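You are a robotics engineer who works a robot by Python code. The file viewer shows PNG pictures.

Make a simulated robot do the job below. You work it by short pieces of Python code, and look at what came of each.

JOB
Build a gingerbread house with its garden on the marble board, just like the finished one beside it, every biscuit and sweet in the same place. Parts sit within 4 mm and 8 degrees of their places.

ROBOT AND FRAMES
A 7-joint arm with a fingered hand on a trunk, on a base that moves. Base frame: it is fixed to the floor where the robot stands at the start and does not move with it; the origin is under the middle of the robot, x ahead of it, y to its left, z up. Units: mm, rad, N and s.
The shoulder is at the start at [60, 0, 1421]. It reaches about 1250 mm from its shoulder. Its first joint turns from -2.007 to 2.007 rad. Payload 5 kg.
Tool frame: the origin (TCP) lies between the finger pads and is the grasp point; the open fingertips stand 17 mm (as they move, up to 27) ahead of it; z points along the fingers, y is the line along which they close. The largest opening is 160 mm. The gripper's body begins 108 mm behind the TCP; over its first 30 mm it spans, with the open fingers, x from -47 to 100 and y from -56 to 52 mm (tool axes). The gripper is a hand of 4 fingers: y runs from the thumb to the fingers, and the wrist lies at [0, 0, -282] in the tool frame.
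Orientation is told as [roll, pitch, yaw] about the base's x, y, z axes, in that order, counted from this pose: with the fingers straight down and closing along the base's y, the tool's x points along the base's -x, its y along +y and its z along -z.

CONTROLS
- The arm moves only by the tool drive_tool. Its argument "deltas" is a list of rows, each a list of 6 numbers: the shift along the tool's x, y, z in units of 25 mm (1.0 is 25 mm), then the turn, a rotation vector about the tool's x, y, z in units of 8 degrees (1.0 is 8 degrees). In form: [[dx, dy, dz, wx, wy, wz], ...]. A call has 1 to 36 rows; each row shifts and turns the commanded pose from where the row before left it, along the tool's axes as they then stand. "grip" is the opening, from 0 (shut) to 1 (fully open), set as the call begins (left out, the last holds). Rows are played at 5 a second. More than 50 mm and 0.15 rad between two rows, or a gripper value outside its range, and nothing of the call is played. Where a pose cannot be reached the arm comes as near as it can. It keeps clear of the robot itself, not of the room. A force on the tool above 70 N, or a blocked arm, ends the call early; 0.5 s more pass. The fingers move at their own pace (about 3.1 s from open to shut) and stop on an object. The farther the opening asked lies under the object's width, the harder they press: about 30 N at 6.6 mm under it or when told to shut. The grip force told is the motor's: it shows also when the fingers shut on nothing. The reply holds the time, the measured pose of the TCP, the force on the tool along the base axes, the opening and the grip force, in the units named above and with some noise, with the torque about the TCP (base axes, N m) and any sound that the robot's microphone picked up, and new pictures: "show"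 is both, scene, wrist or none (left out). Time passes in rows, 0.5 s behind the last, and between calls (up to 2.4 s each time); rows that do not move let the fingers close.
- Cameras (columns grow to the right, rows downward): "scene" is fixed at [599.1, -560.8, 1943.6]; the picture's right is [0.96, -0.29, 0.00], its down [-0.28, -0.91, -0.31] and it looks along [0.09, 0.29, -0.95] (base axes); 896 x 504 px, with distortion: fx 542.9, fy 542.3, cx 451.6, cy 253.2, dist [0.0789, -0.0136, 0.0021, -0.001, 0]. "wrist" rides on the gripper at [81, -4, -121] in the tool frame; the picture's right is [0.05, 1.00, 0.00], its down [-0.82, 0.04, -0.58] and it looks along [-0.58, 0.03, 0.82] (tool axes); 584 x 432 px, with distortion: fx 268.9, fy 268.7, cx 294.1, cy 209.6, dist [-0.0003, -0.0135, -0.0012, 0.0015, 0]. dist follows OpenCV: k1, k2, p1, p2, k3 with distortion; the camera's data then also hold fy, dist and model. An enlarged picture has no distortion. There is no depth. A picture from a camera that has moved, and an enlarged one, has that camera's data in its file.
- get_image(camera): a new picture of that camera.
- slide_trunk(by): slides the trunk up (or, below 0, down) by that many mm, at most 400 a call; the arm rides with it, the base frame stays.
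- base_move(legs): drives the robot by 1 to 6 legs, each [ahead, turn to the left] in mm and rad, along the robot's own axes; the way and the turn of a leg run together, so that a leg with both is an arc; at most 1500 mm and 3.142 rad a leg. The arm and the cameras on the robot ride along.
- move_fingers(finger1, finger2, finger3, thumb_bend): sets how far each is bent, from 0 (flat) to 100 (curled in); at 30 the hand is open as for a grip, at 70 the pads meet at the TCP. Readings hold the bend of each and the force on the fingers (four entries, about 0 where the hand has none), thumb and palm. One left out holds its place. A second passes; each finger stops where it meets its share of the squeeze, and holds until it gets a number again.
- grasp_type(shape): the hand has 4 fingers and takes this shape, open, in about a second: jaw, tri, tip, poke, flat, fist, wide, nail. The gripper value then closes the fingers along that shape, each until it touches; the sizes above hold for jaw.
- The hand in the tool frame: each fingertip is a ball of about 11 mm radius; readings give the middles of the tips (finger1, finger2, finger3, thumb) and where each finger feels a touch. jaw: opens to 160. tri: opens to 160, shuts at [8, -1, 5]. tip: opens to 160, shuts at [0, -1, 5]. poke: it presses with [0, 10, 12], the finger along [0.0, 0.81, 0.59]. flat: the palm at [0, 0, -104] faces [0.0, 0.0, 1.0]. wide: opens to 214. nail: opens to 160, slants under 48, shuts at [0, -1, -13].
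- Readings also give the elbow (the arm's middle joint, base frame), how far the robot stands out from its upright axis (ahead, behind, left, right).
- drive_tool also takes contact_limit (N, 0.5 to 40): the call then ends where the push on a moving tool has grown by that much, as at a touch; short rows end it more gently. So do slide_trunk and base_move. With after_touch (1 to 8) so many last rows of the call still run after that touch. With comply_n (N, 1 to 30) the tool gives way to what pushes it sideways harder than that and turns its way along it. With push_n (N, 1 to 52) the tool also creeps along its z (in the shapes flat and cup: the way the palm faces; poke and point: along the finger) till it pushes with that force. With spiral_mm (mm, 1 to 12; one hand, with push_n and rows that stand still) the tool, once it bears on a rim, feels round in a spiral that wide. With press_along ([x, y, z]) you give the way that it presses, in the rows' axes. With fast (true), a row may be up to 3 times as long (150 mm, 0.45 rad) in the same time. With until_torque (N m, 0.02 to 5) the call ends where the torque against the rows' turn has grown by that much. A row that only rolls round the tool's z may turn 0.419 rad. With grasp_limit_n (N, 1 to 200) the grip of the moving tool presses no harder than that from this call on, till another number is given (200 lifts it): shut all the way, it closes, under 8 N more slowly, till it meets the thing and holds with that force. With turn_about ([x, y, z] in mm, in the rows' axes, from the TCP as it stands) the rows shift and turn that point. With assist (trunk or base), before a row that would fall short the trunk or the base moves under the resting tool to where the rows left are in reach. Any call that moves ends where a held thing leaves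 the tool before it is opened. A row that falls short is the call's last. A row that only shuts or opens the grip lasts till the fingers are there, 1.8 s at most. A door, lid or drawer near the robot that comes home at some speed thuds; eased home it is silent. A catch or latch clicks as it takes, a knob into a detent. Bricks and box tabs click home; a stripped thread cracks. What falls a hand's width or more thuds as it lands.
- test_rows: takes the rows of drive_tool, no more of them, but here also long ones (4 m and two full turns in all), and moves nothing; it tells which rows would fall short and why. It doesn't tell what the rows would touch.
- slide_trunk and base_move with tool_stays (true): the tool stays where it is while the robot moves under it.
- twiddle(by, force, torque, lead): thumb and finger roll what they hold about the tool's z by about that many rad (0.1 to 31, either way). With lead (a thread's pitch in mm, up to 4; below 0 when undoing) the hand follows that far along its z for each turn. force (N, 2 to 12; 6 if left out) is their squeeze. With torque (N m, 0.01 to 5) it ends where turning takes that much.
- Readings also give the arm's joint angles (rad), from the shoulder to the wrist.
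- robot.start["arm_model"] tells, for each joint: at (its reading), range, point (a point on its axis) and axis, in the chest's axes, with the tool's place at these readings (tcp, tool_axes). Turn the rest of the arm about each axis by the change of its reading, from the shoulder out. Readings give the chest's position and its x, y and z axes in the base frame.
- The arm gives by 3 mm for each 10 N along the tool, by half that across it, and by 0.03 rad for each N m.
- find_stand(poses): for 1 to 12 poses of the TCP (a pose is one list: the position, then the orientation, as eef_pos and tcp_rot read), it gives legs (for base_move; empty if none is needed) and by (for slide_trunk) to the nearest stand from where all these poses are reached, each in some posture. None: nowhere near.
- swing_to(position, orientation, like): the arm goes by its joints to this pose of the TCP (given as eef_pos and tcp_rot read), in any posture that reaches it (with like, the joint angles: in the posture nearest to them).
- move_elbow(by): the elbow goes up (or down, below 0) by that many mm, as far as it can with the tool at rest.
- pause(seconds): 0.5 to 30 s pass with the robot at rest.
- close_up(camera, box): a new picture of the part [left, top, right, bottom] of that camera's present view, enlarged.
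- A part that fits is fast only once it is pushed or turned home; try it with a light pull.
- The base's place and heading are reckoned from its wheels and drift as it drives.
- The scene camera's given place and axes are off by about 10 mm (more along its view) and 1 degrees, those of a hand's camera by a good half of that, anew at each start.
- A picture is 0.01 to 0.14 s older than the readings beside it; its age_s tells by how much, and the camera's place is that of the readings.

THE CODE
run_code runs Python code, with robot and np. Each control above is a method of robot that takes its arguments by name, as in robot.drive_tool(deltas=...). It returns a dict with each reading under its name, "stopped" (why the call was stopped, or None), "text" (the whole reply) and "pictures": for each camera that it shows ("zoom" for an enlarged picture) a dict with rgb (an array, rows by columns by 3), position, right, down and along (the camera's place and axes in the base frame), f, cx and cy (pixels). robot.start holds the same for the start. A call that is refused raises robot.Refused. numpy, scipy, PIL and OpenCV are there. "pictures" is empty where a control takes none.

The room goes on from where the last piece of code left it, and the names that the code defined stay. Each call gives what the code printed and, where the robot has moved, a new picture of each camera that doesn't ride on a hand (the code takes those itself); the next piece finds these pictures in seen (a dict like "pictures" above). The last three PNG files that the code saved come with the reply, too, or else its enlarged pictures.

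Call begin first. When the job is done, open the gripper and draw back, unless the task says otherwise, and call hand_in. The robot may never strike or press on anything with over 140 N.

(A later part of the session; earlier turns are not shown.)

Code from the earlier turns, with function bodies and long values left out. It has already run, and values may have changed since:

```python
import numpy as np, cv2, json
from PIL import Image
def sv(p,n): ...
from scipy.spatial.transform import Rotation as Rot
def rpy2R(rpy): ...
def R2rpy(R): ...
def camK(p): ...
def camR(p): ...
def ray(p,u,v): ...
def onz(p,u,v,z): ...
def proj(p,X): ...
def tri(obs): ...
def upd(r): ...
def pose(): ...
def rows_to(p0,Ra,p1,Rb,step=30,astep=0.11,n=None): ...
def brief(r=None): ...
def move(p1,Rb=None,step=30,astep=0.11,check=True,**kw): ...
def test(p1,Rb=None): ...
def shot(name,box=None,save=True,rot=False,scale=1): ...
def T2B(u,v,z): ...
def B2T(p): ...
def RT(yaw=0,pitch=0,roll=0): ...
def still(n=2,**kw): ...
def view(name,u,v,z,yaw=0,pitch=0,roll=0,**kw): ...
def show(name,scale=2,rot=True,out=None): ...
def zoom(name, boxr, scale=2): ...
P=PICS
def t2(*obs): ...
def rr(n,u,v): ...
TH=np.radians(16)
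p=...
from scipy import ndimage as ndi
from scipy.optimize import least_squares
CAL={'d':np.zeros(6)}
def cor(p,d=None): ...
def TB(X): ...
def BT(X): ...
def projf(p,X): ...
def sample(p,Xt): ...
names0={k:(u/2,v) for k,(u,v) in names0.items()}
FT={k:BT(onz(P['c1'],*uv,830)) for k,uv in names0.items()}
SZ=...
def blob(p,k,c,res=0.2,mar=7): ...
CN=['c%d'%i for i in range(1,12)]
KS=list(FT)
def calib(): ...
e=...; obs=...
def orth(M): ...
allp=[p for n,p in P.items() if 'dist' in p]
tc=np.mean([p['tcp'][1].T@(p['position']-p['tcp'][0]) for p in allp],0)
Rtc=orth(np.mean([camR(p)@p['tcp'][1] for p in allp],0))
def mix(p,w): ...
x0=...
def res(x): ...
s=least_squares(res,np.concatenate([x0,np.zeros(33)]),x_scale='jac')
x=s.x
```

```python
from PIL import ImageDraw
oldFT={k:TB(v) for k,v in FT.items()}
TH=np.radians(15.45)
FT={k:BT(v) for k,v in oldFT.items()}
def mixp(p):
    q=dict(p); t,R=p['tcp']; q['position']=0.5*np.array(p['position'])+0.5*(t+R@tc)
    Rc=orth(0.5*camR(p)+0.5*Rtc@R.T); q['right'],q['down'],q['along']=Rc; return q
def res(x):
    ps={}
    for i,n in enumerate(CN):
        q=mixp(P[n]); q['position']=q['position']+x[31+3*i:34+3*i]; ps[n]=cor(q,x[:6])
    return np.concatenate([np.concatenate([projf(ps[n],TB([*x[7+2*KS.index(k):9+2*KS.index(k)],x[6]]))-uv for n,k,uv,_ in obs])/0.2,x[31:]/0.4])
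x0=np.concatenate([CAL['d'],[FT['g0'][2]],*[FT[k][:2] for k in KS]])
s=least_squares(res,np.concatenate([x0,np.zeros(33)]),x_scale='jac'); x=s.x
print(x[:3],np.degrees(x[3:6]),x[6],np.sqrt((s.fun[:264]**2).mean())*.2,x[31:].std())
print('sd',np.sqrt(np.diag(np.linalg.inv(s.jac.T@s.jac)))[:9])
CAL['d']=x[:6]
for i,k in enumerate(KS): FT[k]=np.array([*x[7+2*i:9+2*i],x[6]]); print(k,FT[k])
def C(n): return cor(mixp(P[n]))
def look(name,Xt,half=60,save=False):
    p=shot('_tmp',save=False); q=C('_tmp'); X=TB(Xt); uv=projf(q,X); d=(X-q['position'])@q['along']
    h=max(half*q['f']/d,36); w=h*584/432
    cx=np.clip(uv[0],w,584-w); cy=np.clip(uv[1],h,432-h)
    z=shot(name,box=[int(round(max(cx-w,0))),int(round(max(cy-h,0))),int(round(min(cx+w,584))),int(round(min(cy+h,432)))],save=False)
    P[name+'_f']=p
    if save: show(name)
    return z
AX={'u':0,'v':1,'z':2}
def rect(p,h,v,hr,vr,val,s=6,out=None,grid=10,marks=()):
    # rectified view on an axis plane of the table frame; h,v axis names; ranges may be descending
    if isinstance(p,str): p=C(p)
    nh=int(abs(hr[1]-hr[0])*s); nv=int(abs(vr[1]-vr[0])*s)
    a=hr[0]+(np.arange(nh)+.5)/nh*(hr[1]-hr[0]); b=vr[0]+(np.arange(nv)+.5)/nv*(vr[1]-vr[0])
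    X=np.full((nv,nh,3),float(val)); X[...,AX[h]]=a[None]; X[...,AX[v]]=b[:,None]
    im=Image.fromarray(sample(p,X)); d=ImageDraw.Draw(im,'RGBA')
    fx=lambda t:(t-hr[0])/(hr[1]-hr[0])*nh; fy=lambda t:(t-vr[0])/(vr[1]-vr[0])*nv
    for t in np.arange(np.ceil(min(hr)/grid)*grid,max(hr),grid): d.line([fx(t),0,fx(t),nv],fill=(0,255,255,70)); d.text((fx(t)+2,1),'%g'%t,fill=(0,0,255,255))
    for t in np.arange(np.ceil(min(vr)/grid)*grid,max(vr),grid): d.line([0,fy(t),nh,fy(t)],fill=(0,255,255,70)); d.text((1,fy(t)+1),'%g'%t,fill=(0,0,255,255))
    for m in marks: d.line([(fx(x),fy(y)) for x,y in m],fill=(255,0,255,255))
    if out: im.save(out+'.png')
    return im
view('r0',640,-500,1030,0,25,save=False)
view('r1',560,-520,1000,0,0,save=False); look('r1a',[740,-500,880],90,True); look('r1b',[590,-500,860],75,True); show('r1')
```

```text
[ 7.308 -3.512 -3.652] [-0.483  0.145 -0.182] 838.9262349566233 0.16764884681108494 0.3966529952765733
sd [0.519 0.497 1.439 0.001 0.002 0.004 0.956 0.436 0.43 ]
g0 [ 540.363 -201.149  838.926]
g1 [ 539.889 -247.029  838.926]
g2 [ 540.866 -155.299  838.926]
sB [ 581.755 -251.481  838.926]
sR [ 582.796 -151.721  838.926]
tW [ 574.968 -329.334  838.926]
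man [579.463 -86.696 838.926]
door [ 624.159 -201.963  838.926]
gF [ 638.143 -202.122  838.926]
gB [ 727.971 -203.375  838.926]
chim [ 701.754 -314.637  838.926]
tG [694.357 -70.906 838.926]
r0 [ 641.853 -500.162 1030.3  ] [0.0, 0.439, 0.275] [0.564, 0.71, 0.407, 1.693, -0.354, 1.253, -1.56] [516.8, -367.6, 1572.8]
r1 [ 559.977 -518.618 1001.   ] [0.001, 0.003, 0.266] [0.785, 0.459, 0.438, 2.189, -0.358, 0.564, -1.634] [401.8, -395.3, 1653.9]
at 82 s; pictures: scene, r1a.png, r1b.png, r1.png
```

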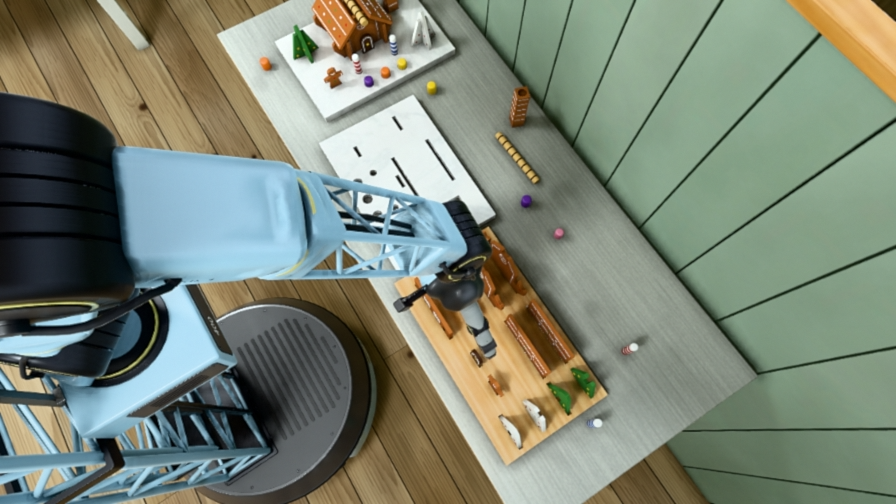

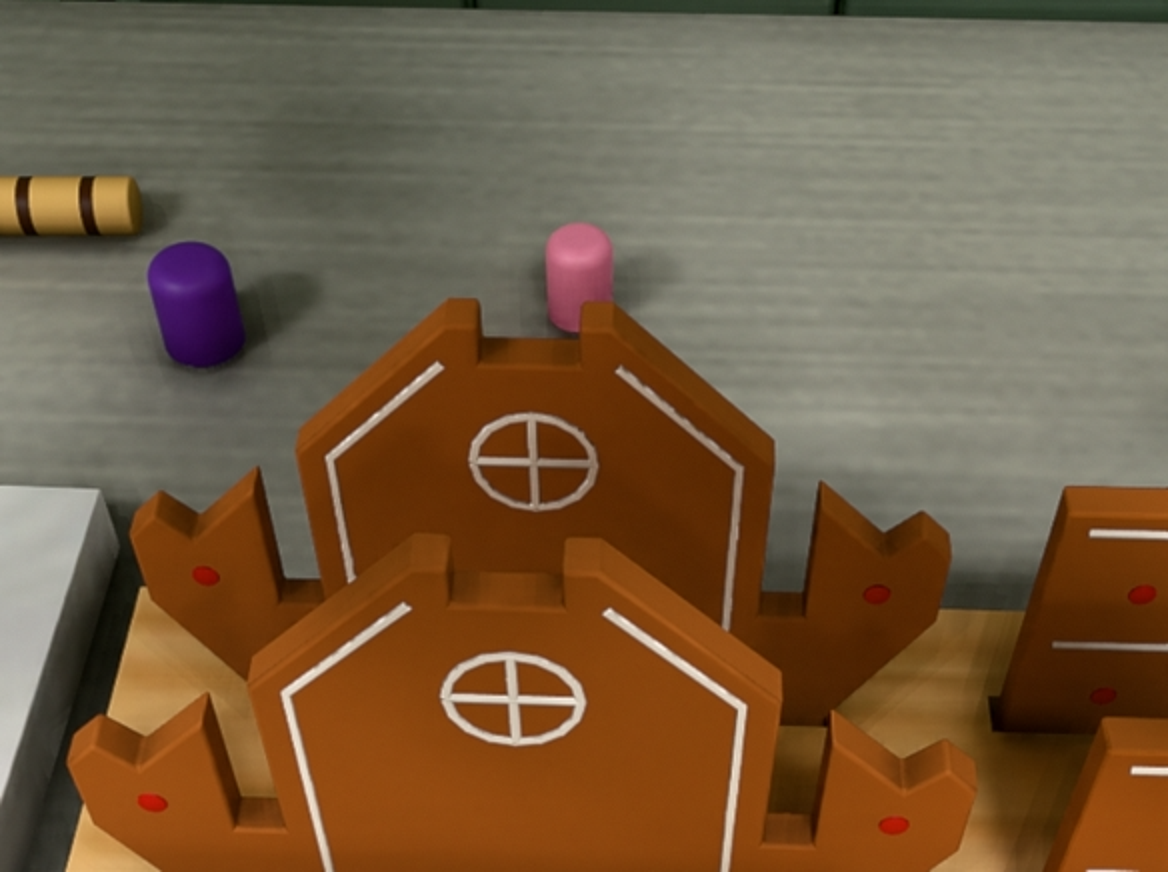

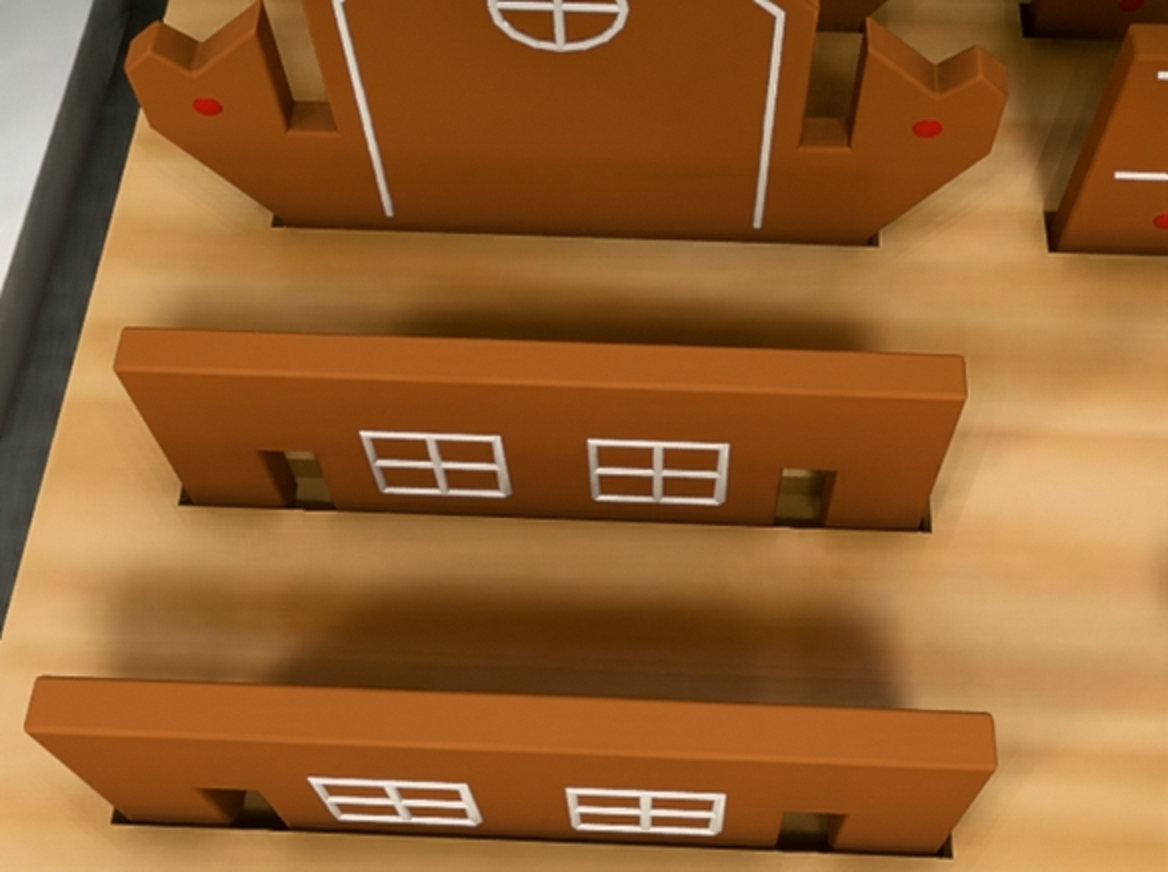

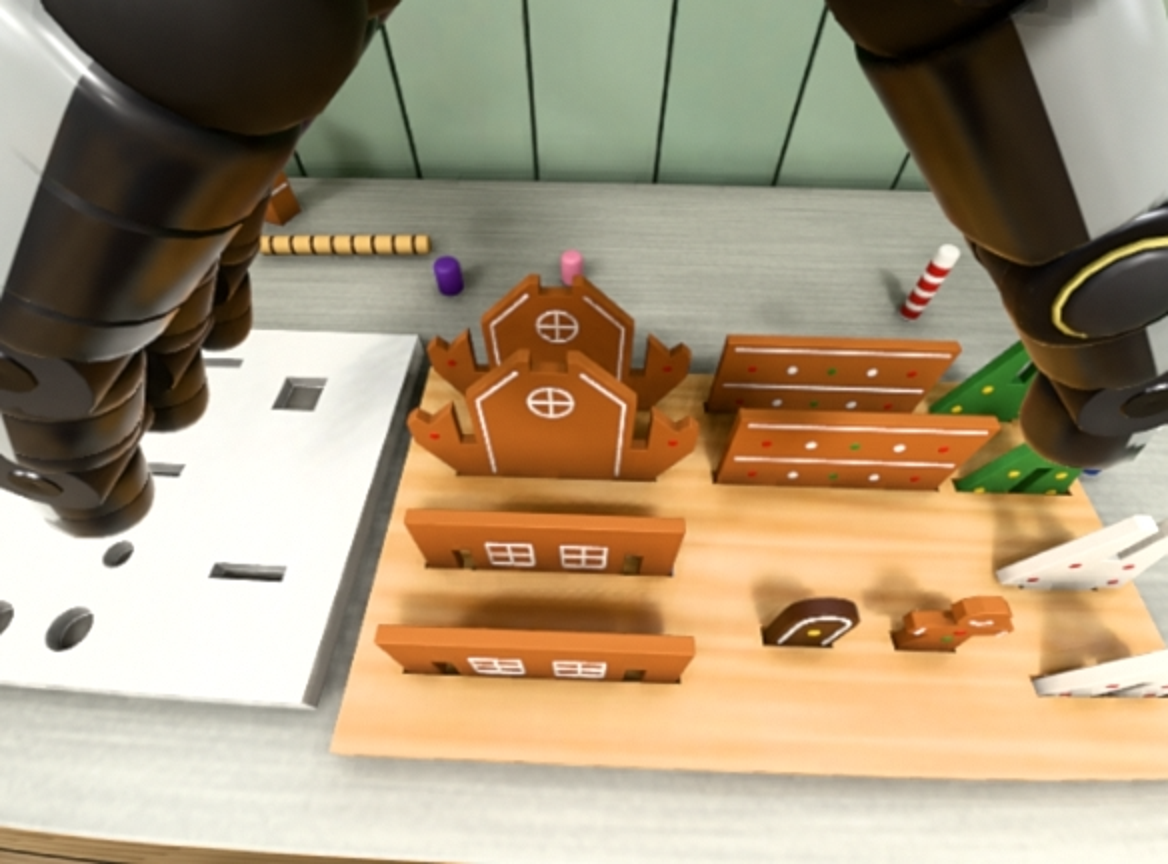

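```python
cv=[('c12',560,-430,1080,0,15),('c13',560,-20,1080,0,15),('c14',780,-40,1130,0,35),('c15',780,-400,1130,0,35),('c16',420,-380,1080,0,0),('c17',420,-60,1080,0,0),
    ('c18',620,-200,1250,0,25),('c19',640,30,1080,-90,0),('c20',800,-100,1100,-90,15),('c21',480,-100,1100,-90,15),('c22',640,-330,1100,-90,30),('c23',640,-170,940,-90,0),('c24',610,-200,910,0,20)]
for n,u,v,z,y,pi in cv:
    t=test(T2B(u,v,z),RT(y,pi))
    if not t.startswith('every'): print(n,t); continue
    view(n,u,v,z,y,pi,save=False); CN.append(n)
```

```text
c12 [ 560.06  -429.728 1080.9  ] [0.002, 0.258, 0.271] [0.63, 0.408, 0.499, 2.054, -0.267, 1.002, -1.524] [396.1, -347.5, 1663.4]
c13 [ 558.35   -22.247 1077.9  ] [-0.005, 0.259, 0.27] [0.003, 0.555, 0.639, 1.883, -0.208, 1.03, -0.834] [445.1, -179.2, 1629.2]
c14 [ 781.37   -40.415 1127.9  ] [0.005, 0.614, 0.271] [-0.089, 1.068, 0.56, 0.84, -0.192, 1.869, -1.038] [582.2, -99.6, 1429.4]
c15 [ 778.446 -399.721 1132.7  ] [-0.007, 0.612, 0.262] [0.34, 0.937, 0.485, 1.072, -0.34, 1.827, -1.445] [594.6, -288.4, 1483.0]
c16 [ 421.326 -381.008 1079.1  ] [0.0, -0.004, 0.274] [0.834, 0.012, 0.648, 2.546, -0.012, 0.583, -1.738] [216.5, -286.3, 1720.4]
c17 [ 419.747  -58.639 1079.   ] [0.004, -0.002, 0.273] [0.204, 0.237, 0.932, 2.361, -0.311, 0.656, -0.599] [304.5, -240.0, 1700.7]
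c18 [ 620.67  -201.424 1250.9  ] [-0.003, 0.441, 0.264] [0.45, 0.522, 0.862, 1.623, -0.206, 1.581, -1.086] [444.2, -298.3, 1639.6]
c19 [ 638.58    30.797 1080.8  ] [0.001, -0.002, -1.301] [-0.26, 0.538, 0.384, 1.785, -0.257, 0.866, 0.775] [408.9, -125.0, 1628.8]
c20 [ 800.092 -100.681 1099.6  ] [0.001, 0.266, -1.296] [0.157, 0.681, 0.513, 1.559, -0.073, 0.901, 0.297] [506.1, -222.0, 1584.7]
c21 [ 480.945  -98.481 1100.6  ] [-0.004, 0.261, -1.308] [0.325, 0.168, 0.717, 2.354, 0.246, 0.574, 0.202] [282.5, -263.2, 1705.6]
c22 [ 639.871 -329.777 1098.9  ] [0.001, 0.524, -1.301] [0.796, 0.483, 0.635, 2.014, 0.314, 0.855, -0.41] [411.2, -392.6, 1645.0]
c23 [ 640.66  -170.014  941.4  ] [0.005, 0.0, -1.3] [0.106, 0.649, 0.442, 2.049, -0.522, 0.546, 0.721] [493.5, -210.6, 1596.0]
c24 [ 609.539 -199.281  909.3  ] [0.003, 0.349, 0.268] [0.476, 0.997, 0.888, 1.888, -0.73, 1.044, -0.754] [600.5, -337.0, 1470.5]
at 120 s; pictures: scene
```

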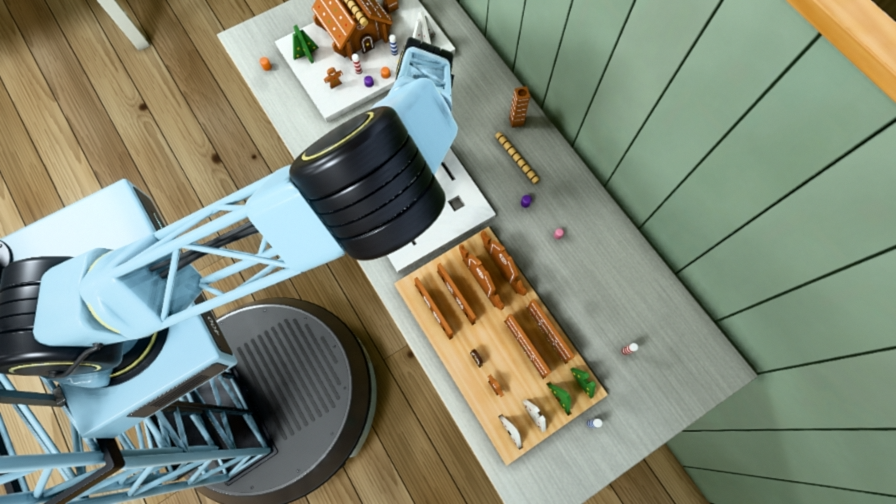

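```python
VO={n:np.zeros(6) for n in CN}
def Cv(n,d=None,vo=None):
    q=mixp(P[n]); vo=VO.get(n,np.zeros(6)) if vo is None else vo
    q['position']=q['position']+vo[:3]; Rn=Rot.from_rotvec(vo[3:]).as_matrix()@camR(q); q['right'],q['down'],q['along']=Rn
    return cor(q,d)
for it in range(2):
    obs=[]
    for n in CN:
        p=Cv(n)
        for k in KS:
            b=blob(p,k,FT[k])
            if b is not None: obs.append((n,k,b[0],b[1]))
    ki={n:np.array([KS.index(o[1]) for o in obs if o[0]==n]) for n in CN}; uvs={n:np.array([o[2] for o in obs if o[0]==n]) for n in CN}
    def res(x):
        F=TB(np.c_[x[7:31].reshape(-1,2),np.full(12,x[6])]); out=[]
        for i,n in enumerate(CN):
            if len(ki[n]): out.append((projf(Cv(n,x[:6],x[31+6*i:37+6*i]),F[ki[n]])-uvs[n]).ravel()/0.2)
        out.append((x[31:].reshape(-1,6)/[.45,.45,.45,.0007,.0007,.0007]).ravel()); return np.concatenate(out)
    x0=np.concatenate([CAL['d'],[FT['g0'][2]],*[FT[k][:2] for k in KS],*[VO[n] for n in CN]])
    s=least_squares(res,x0,x_scale='jac',loss='soft_l1',f_scale=1.5,max_nfev=15); x=s.x
    print(len(obs),x[:3],np.degrees(x[3:6]),x[6],np.sqrt((s.fun[:2*len(obs)]**2).mean())*.2,x[31:].reshape(-1,6).std(0)*[1,1,1,1e3,1e3,1e3])
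    print('sd',np.sqrt(np.diag(np.linalg.inv(s.jac.T@s.jac)))[:9]*[1,1,1,57,57,57,1,1,1])
    CAL['d']=x[:6]
    for i,k in enumerate(KS): FT[k]=np.array([*x[7+2*i:9+2*i],x[6]])
    for i,n in enumerate(CN): VO[n]=x[31+6*i:37+6*i]
for k in KS: print(k,FT[k])
for n in CN: print(n,len(ki[n]),VO[n][:3])
```

```text
282 [ 7.525 -3.567 -4.321] [-0.502  0.159 -0.111] 838.9753324845854 0.14773808874080302 [0.391 0.345 0.395 0.306 0.271 0.471]
sd [0.242 0.38  0.757 0.031 0.034 0.053 0.678 0.183 0.178]
282 [ 7.53  -3.573 -4.321] [-0.501  0.159 -0.111] 838.9759117709312 0.14960204005626507 [0.391 0.343 0.393 0.307 0.269 0.471]
sd [0.242 0.379 0.757 0.031 0.034 0.053 0.679 0.183 0.178]
g0 [ 540.064 -201.238  838.976]
g1 [ 539.641 -247.221  838.976]
g2 [ 540.524 -155.294  838.976]
sB [ 581.611 -251.652  838.976]
sR [ 582.554 -151.687  838.976]
tW [ 574.886 -329.685  838.976]
man [579.159 -86.502 838.976]
door [ 624.073 -201.983  838.976]
gF [ 638.079 -202.084  838.976]
gB [ 728.115 -203.358  838.976]
chim [ 701.896 -314.826  838.976]
tG [694.316 -70.594 838.976]
c1 12 [ 0.299  0.079 -0.103]
c2 12 [ 0.17  -0.423 -0.057]
c3 12 [ 0.855  0.123 -0.243]
c4 12 [-0.211  0.144  0.163]
c5 12 [-0.417  0.04  -0.174]
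c6 12 [-0.097 -0.66   0.048]
c7 12 [ 0.107 -0.567 -0.24 ]
c8 12 [-0.158  0.27   0.659]
c9 12 [0.235 0.189 0.094]
c10 12 [-1.051 -0.081 -0.01 ]
c11 12 [0.378 0.402 0.941]
c12 9 [-0.16  -0.44  -0.446]
c13 12 [ 0.262 -0.135 -0.137]
c14 12 [-0.396  0.148  0.62 ]
c15 12 [ 0.016 -0.053 -0.441]
c16 12 [-0.045  0.339 -0.154]
c17 12 [-0.038 -0.053  0.295]
c18 12 [0.216 0.658 0.248]
c19 12 [ 0.366  0.458 -0.163]
c20 12 [ 0.031 -0.276  0.249]
c21 12 [ 0.263 -0.26  -0.959]
c22 11 [0.17  0.144 0.389]
c23 10 [-0.6    0.312 -0.155]
c24 12 [-0.608 -0.561 -0.175]
at 120 s; pictures: none, as the robot has not moved
```

```python
oldFT={k:TB(v) for k,v in FT.items()}
TH=np.radians(14.85)
FT={k:BT(v) for k,v in oldFT.items()}
for k in KS: print(k,FT[k])
def C(n): return Cv(n)
ZB=839.0
look('z1',FT['door']+[8,0,0],55); VO['z1']=VO['c24']
look('z2',FT['sB']+[-15,-35,0],45); VO['z2']=VO['c24']
look('z3',FT['chim'],30); VO['z3']=VO['c24']
rect('z1','v','u',(-125,-265),(660,610),ZB,s=9,out='o1',grid=5)
rect('z2','v','u',(-220,-350),(600,525),ZB,s=9,out='o2',grid=5)
rect('z3','v','u',(-280,-335),(730,680),ZB,s=12,out='o3',grid=5)
```

```text
g0 [ 542.142 -195.571  838.976]
g1 [ 542.2   -241.557  838.976]
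g2 [ 542.12  -149.625  838.976]
sB [ 584.214 -245.547  838.976]
sR [ 584.11  -145.579  838.976]
tW [ 578.307 -323.647  838.976]
man [580.033 -80.433 838.976]
door [ 626.154 -195.437  838.976]
gF [ 640.16  -195.391  838.976]
gB [ 730.204 -195.722  838.976]
chim [ 705.154 -307.459  838.976]
tG [695.017 -63.32  838.976]
at 120 s; pictures: o1.png, o2.png, o3.png
```

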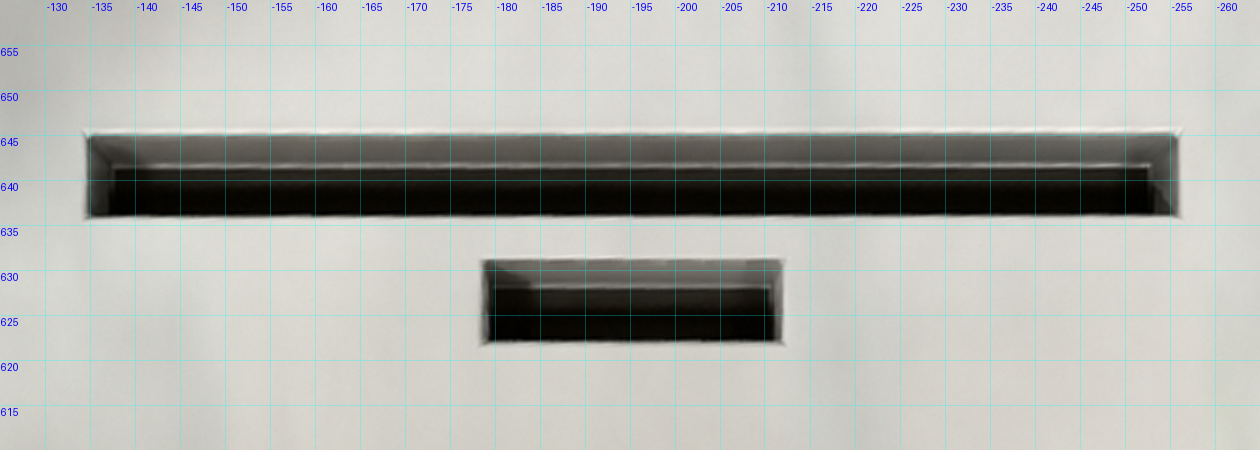

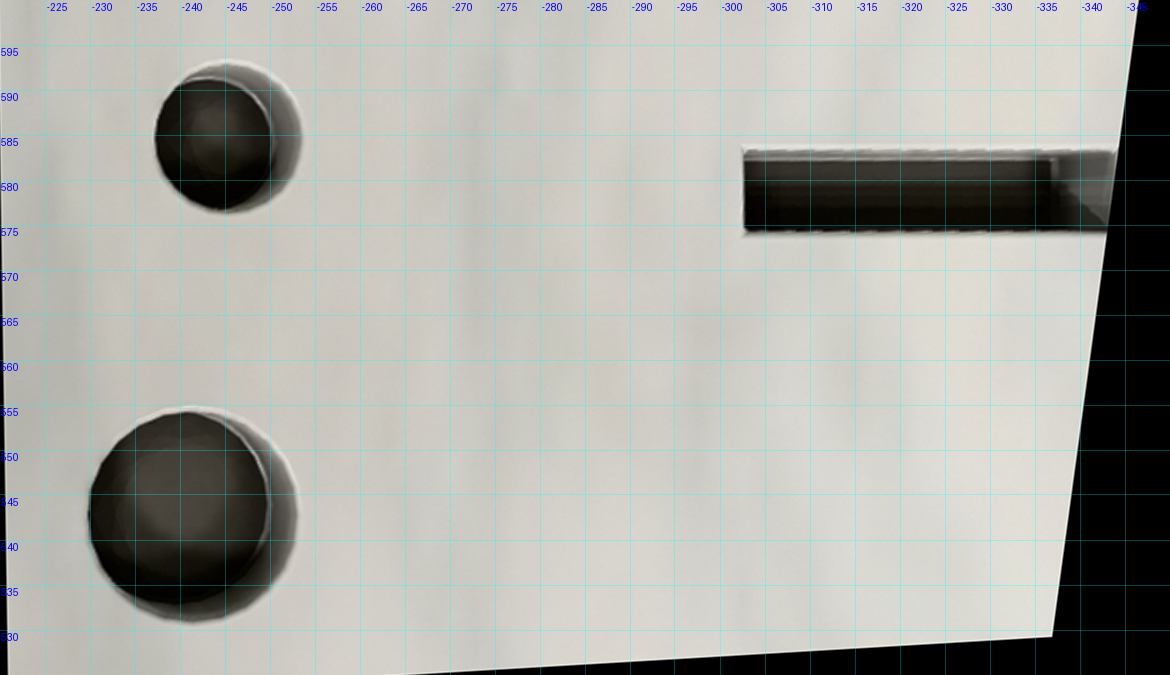

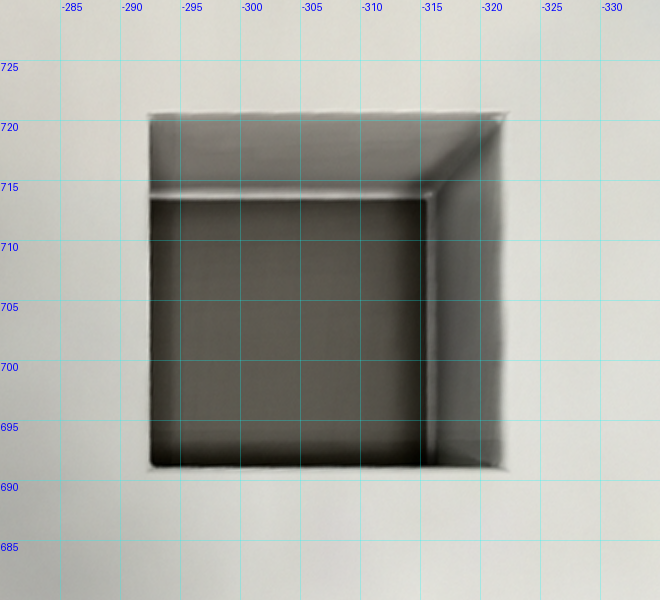

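```python
def mixp(p):
    q=dict(p); t,R=p['tcp']; q['position']=0.5*np.array(p['position'])+0.5*(t+R@tc)
    Rc=orth(0.5*camR(p)+0.5*Rtc@R.T); q['right'],q['down'],q['along']=Rc; q['cx']=p['cx']-.5; q['cy']=p['cy']-.5; return q
x0=np.concatenate([CAL['d'],[FT['g0'][2]],*[FT[k][:2] for k in KS],*[VO[n] for n in CN]])
s=least_squares(res,x0,x_scale='jac',loss='soft_l1',f_scale=1.5,max_nfev=15); x=s.x
print(len(obs),x[:3],np.degrees(x[3:6]),x[6],np.sqrt((s.fun[:2*len(obs)]**2).mean())*.2)
CAL['d']=x[:6]
for i,k in enumerate(KS): FT[k]=np.array([*x[7+2*i:9+2*i],x[6]]); print(k,FT[k])
for i,n in enumerate(CN): VO[n]=x[31+6*i:37+6*i]
for n in ['z1','z2','z3']: VO[n]=VO['c24']
ZB=float(x[6])
rect('z1','v','u',(-125,-265),(660,610),ZB,s=9,out='o1',grid=5)
move(T2B(610,-200,1030),RT(0,20))
view('r2',560,-720,1000,0,0,save=False); look('r2a',[720,-700,870],80,True); look('r2b',[590,-720,860],80,True)
```

```text
282 [ 7.139 -3.909 -4.144] [-0.557  0.198 -0.1  ] 838.874807667531 0.1480299069687278
g0 [ 542.142 -195.596  838.875]
g1 [ 542.211 -241.594  838.875]
g2 [ 542.107 -149.639  838.875]
sB [ 584.245 -245.56   838.875]
sR [ 584.11  -145.577  838.875]
tW [ 578.354 -323.688  838.875]
man [580.015 -80.426 838.875]
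door [ 626.178 -195.42   838.875]
gF [ 640.185 -195.365  838.875]
gB [ 730.215 -195.677  838.875]
chim [ 705.219 -307.404  838.875]
tG [695.001 -63.282 838.875]
r2 [ 558.461 -717.906 1001.   ] [-0.001, -0.003, 0.256] [1.454, 0.81, 0.983, 1.934, -0.878, 0.899, -1.552] [349.2, -619.9, 1546.5]
at 126 s; pictures: scene, o1.png, r2a.png, r2b.png
```

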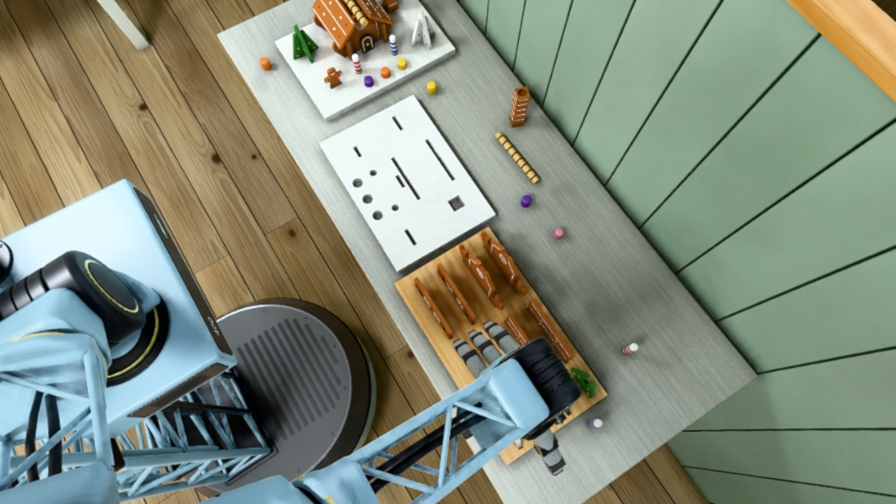

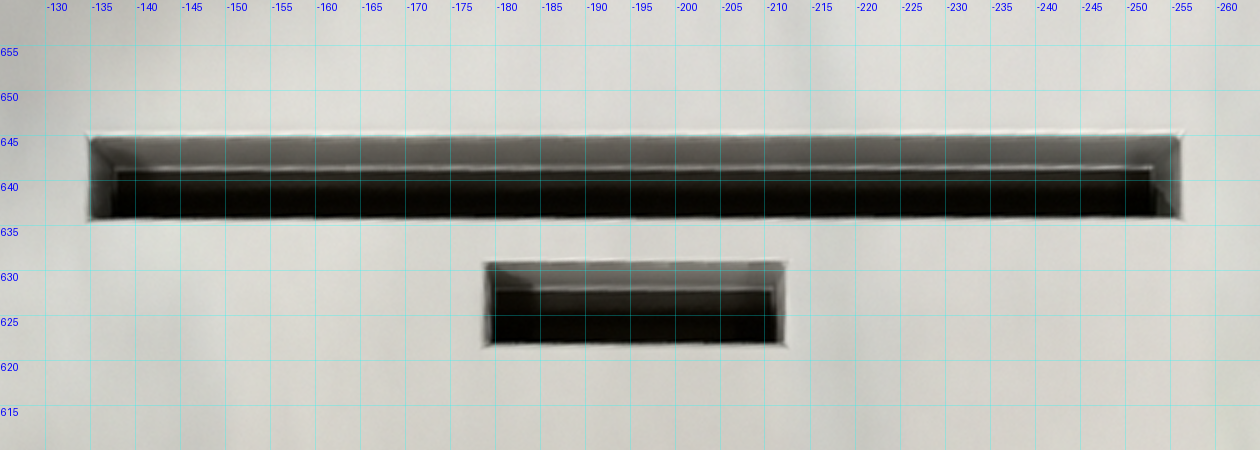

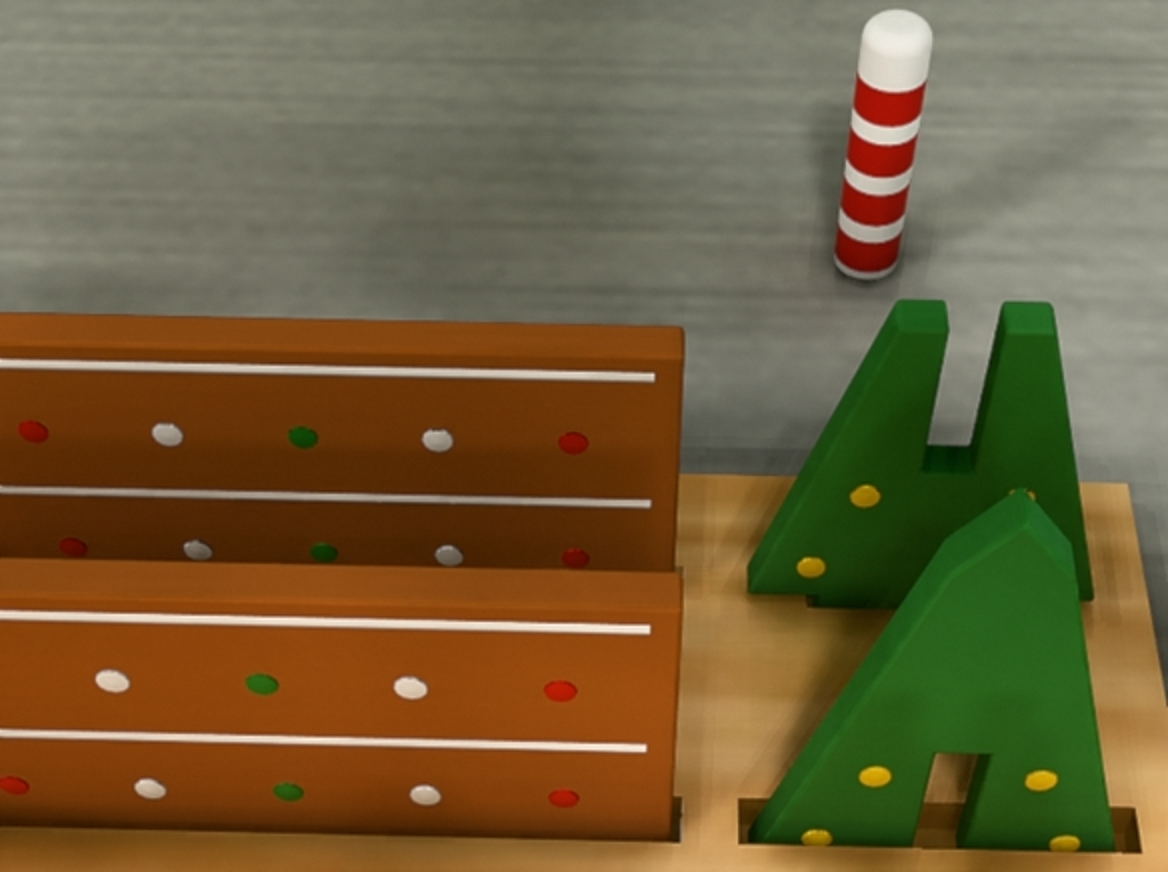

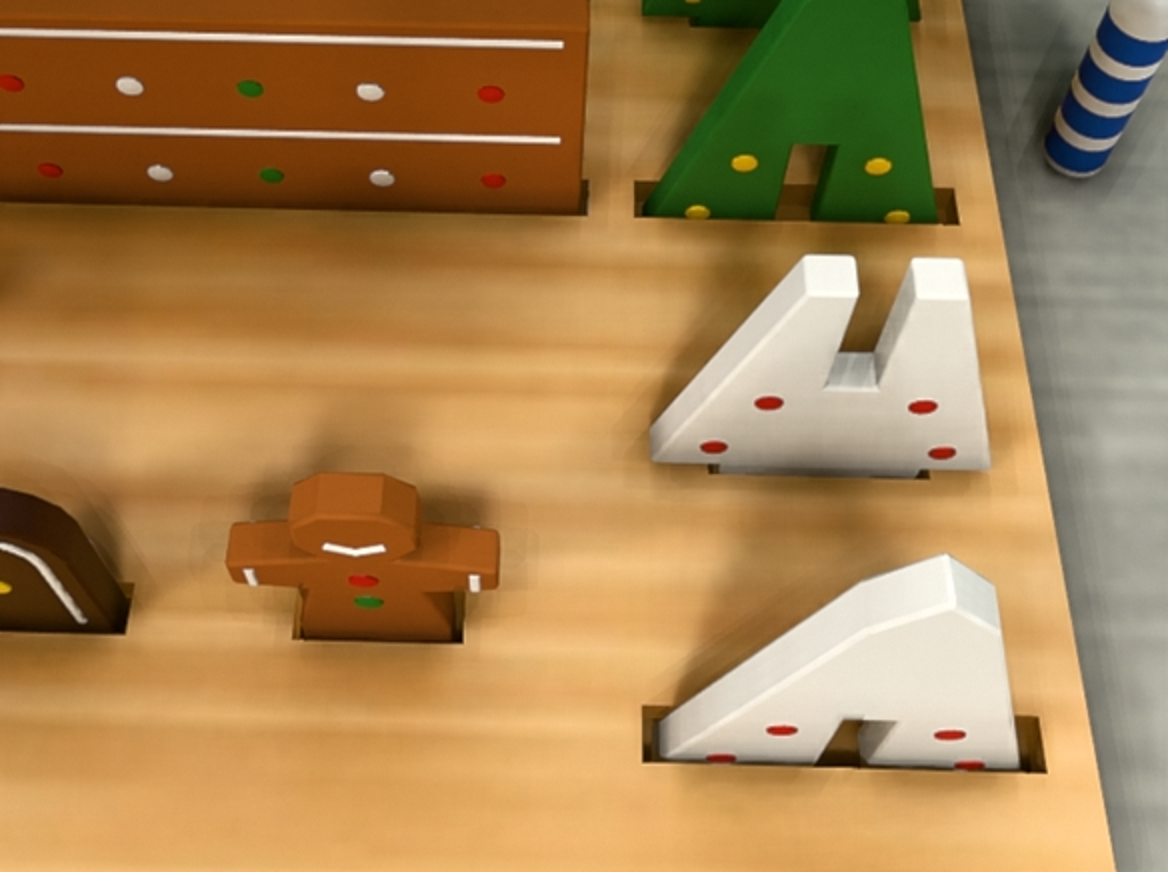

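```python
view('r3',660,-640,1060,-90,0,save=False)
view('r4',660,-440,1060,-90,0,save=False)
move(T2B(620,-400,1100),RT(-90,0))
ims=[];sc=[]
for sh in ['jaw','tri','tip','nail']:
    r=upd(robot.grasp_type(shape=sh)); print(sh,r['grip_width'],r['bend'],r['fingertips'])
    for g in [0.25,0.06]:
        r=still(1,grip=g); r=still(3); print('  ',g,r['grip_width'],r['bend'],r['fingertips'])
    ims.append(shot('h_'+sh,save=False)['rgb'])
Image.fromarray(np.vstack([np.hstack(ims[:2]),np.hstack(ims[2:])])).save('o1.png')
```

```text
r3 [ 659.081 -642.37  1061.7  ] [-0.004, -0.002, -1.314] [1.045, 0.637, 0.689, 1.794, -0.508, 0.899, -0.098] [426.4, -492.2, 1602.8]
r4 [ 660.608 -439.175 1058.6  ] [-0.001, 0.003, -1.315] [0.803, 0.527, 0.714, 1.991, -0.476, 0.796, 0.216] [427.9, -402.3, 1634.1]
jaw 158.7 [30.0, 30.0, 30.0, 24.0] [[30.1, 91.1, 6.7], [0.1, 90.5, 6.1], [-30.2, 90.8, 6.0], [-0.2, -94.3, 2.7]]
   0.25 40.9 [60.0, 60.0, 60.0, 60.0] [[29.2, 30.1, 5.6], [-0.1, 30.3, 6.3], [-30.2, 30.7, 5.7], [-0.5, -32.4, 4.3]]
   0.06 9.4 [68.0, 68.0, 68.0, 68.0] [[29.8, 14.5, 6.3], [0.0, 14.9, 6.5], [-29.4, 14.6, 5.9], [0.1, -15.8, 4.3]]
tri 159.9 [31.0, 31.0, 5.0, 32.0] [[30.4, 88.8, 6.7], [-0.2, 88.8, 6.6], [-30.1, 120.5, -10.8], [-0.2, -88.1, 6.0]]
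   0.25 40.3 [60.0, 60.0, 2.0, 60.0] [[30.7, 30.3, 6.4], [0.4, 30.5, 5.9], [-29.5, 123.2, -13.2], [-0.2, -31.9, 4.3]]
   0.06 10.8 [68.0, 68.0, 2.0, 67.0] [[30.4, 15.5, 5.4], [0.4, 15.1, 5.7], [-30.2, 125.2, -14.7], [0.7, -17.0, 4.3]]
tip 159.9 [7.0, 31.0, 2.0, 31.0] [[30.2, 116.8, -7.7], [0.3, 89.0, 6.6], [-30.2, 125.2, -14.7], [-0.4, -87.5, 6.8]]
   0.25 40.2 [1.0, 60.0, 1.0, 60.0] [[31.0, 125.3, -15.2], [0.8, 30.1, 5.7], [-29.3, 124.0, -14.1], [0.3, -33.3, 3.3]]
   0.06 8.5 [2.0, 68.0, 1.0, 68.0] [[29.5, 123.0, -12.6], [-0.1, 15.5, 6.1], [-30.3, 124.9, -14.4], [0.5, -17.0, 3.6]]
nail 159.4 [2.0, 31.0, 1.0, 31.0] [[29.5, 123.0, -12.6], [-0.2, 88.4, 7.5], [-30.3, 124.9, -14.4], [-0.9, -87.6, 6.3]]
   0.25 39.5 [2.0, 65.0, 1.0, 50.0] [[30.2, 122.9, -12.8], [0.2, 30.1, -11.8], [-29.4, 124.8, -15.2], [0.6, -32.3, -13.7]]
   0.06 9.9 [4.0, 73.0, 1.0, 58.0] [[30.3, 122.0, -13.3], [0.4, 14.8, -12.5], [-29.4, 124.8, -15.2], [-0.3, -18.1, -13.8]]
at 164 s; pictures: scene, o1.png
```

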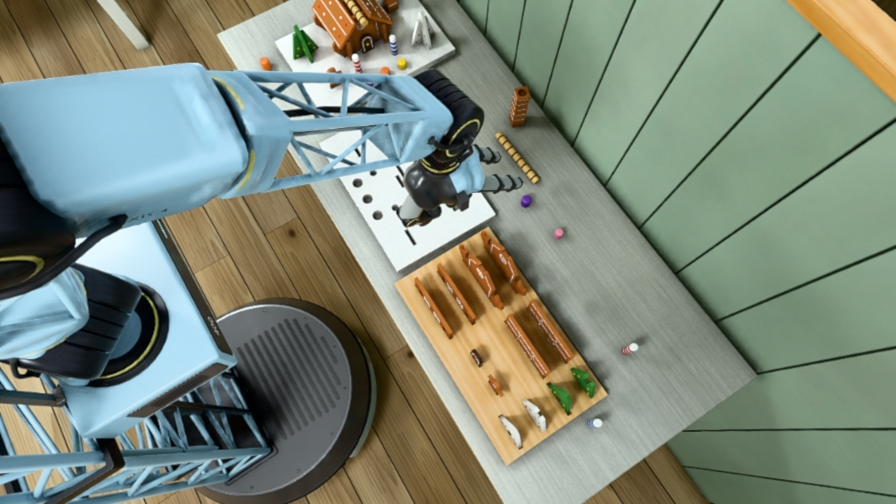

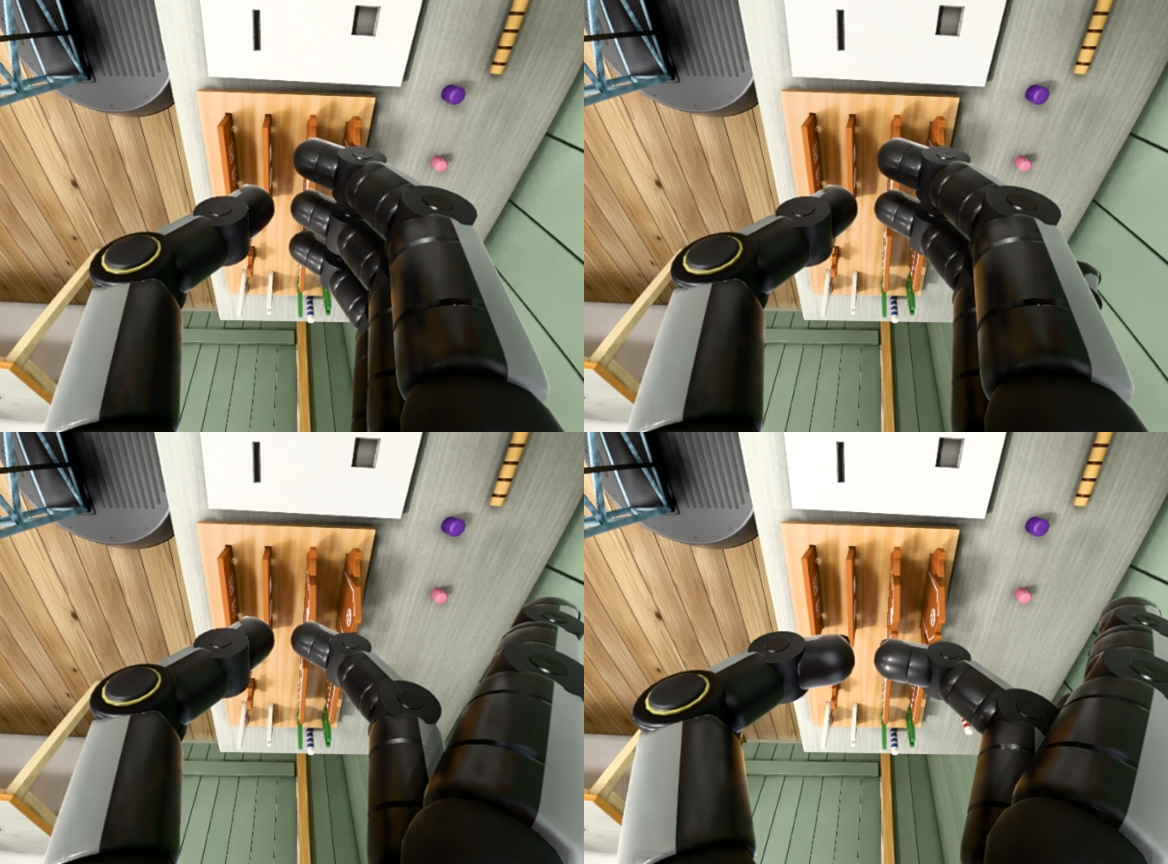

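```python
def toolcam(p):
    # the corrected camera in the tool frame, dressed so that rect() works with u,v,z = tool x,y,z
    q=dict(p); q['position']=tc.copy(); q['right'],q['down'],q['along']=Rtc; q['cx']=p['cx']-.5; q['cy']=p['cy']-.5
    q=cor(q); q['position']=TB(q['position']); q['right'],q['down'],q['along']=TB(camR(q)); return q
print(BT(toolcam(P['h_tip'])['position']))
a=rect(toolcam(P['h_tip']),'v','z',(-110,140),(-90,40),0,s=4.5)
b=rect(toolcam(P['h_nail']),'v','z',(-110,140),(-90,40),0,s=4.5)
Image.fromarray(np.vstack([np.array(a),np.array(b)])).save('o1.png')
def TR(*o):
    # points given in the 2x rotated pictures
    ob=[]
    for n,u,v in o:
        h,w=P[n]['rgb'].shape[:2]; ob.append((C(n),w-u/2-.5,h-v/2-.5))
    X,e=tri(ob); return BT(X),e
def ON(n,u,v,ax,val):
    h,w=P[n]['rgb'].shape[:2]; o,d=ray(C(n),w-u/2-.5,h-v/2-.5); o=BT(o); d=BT(d); i=AX[ax]; return o+d*(val-o[i])/d[i]
show('r4'); show('r0')
```

```text
[  86.964    2.593 -120.945]
at 164 s; pictures: o1.png, r4.png, r0.png
```

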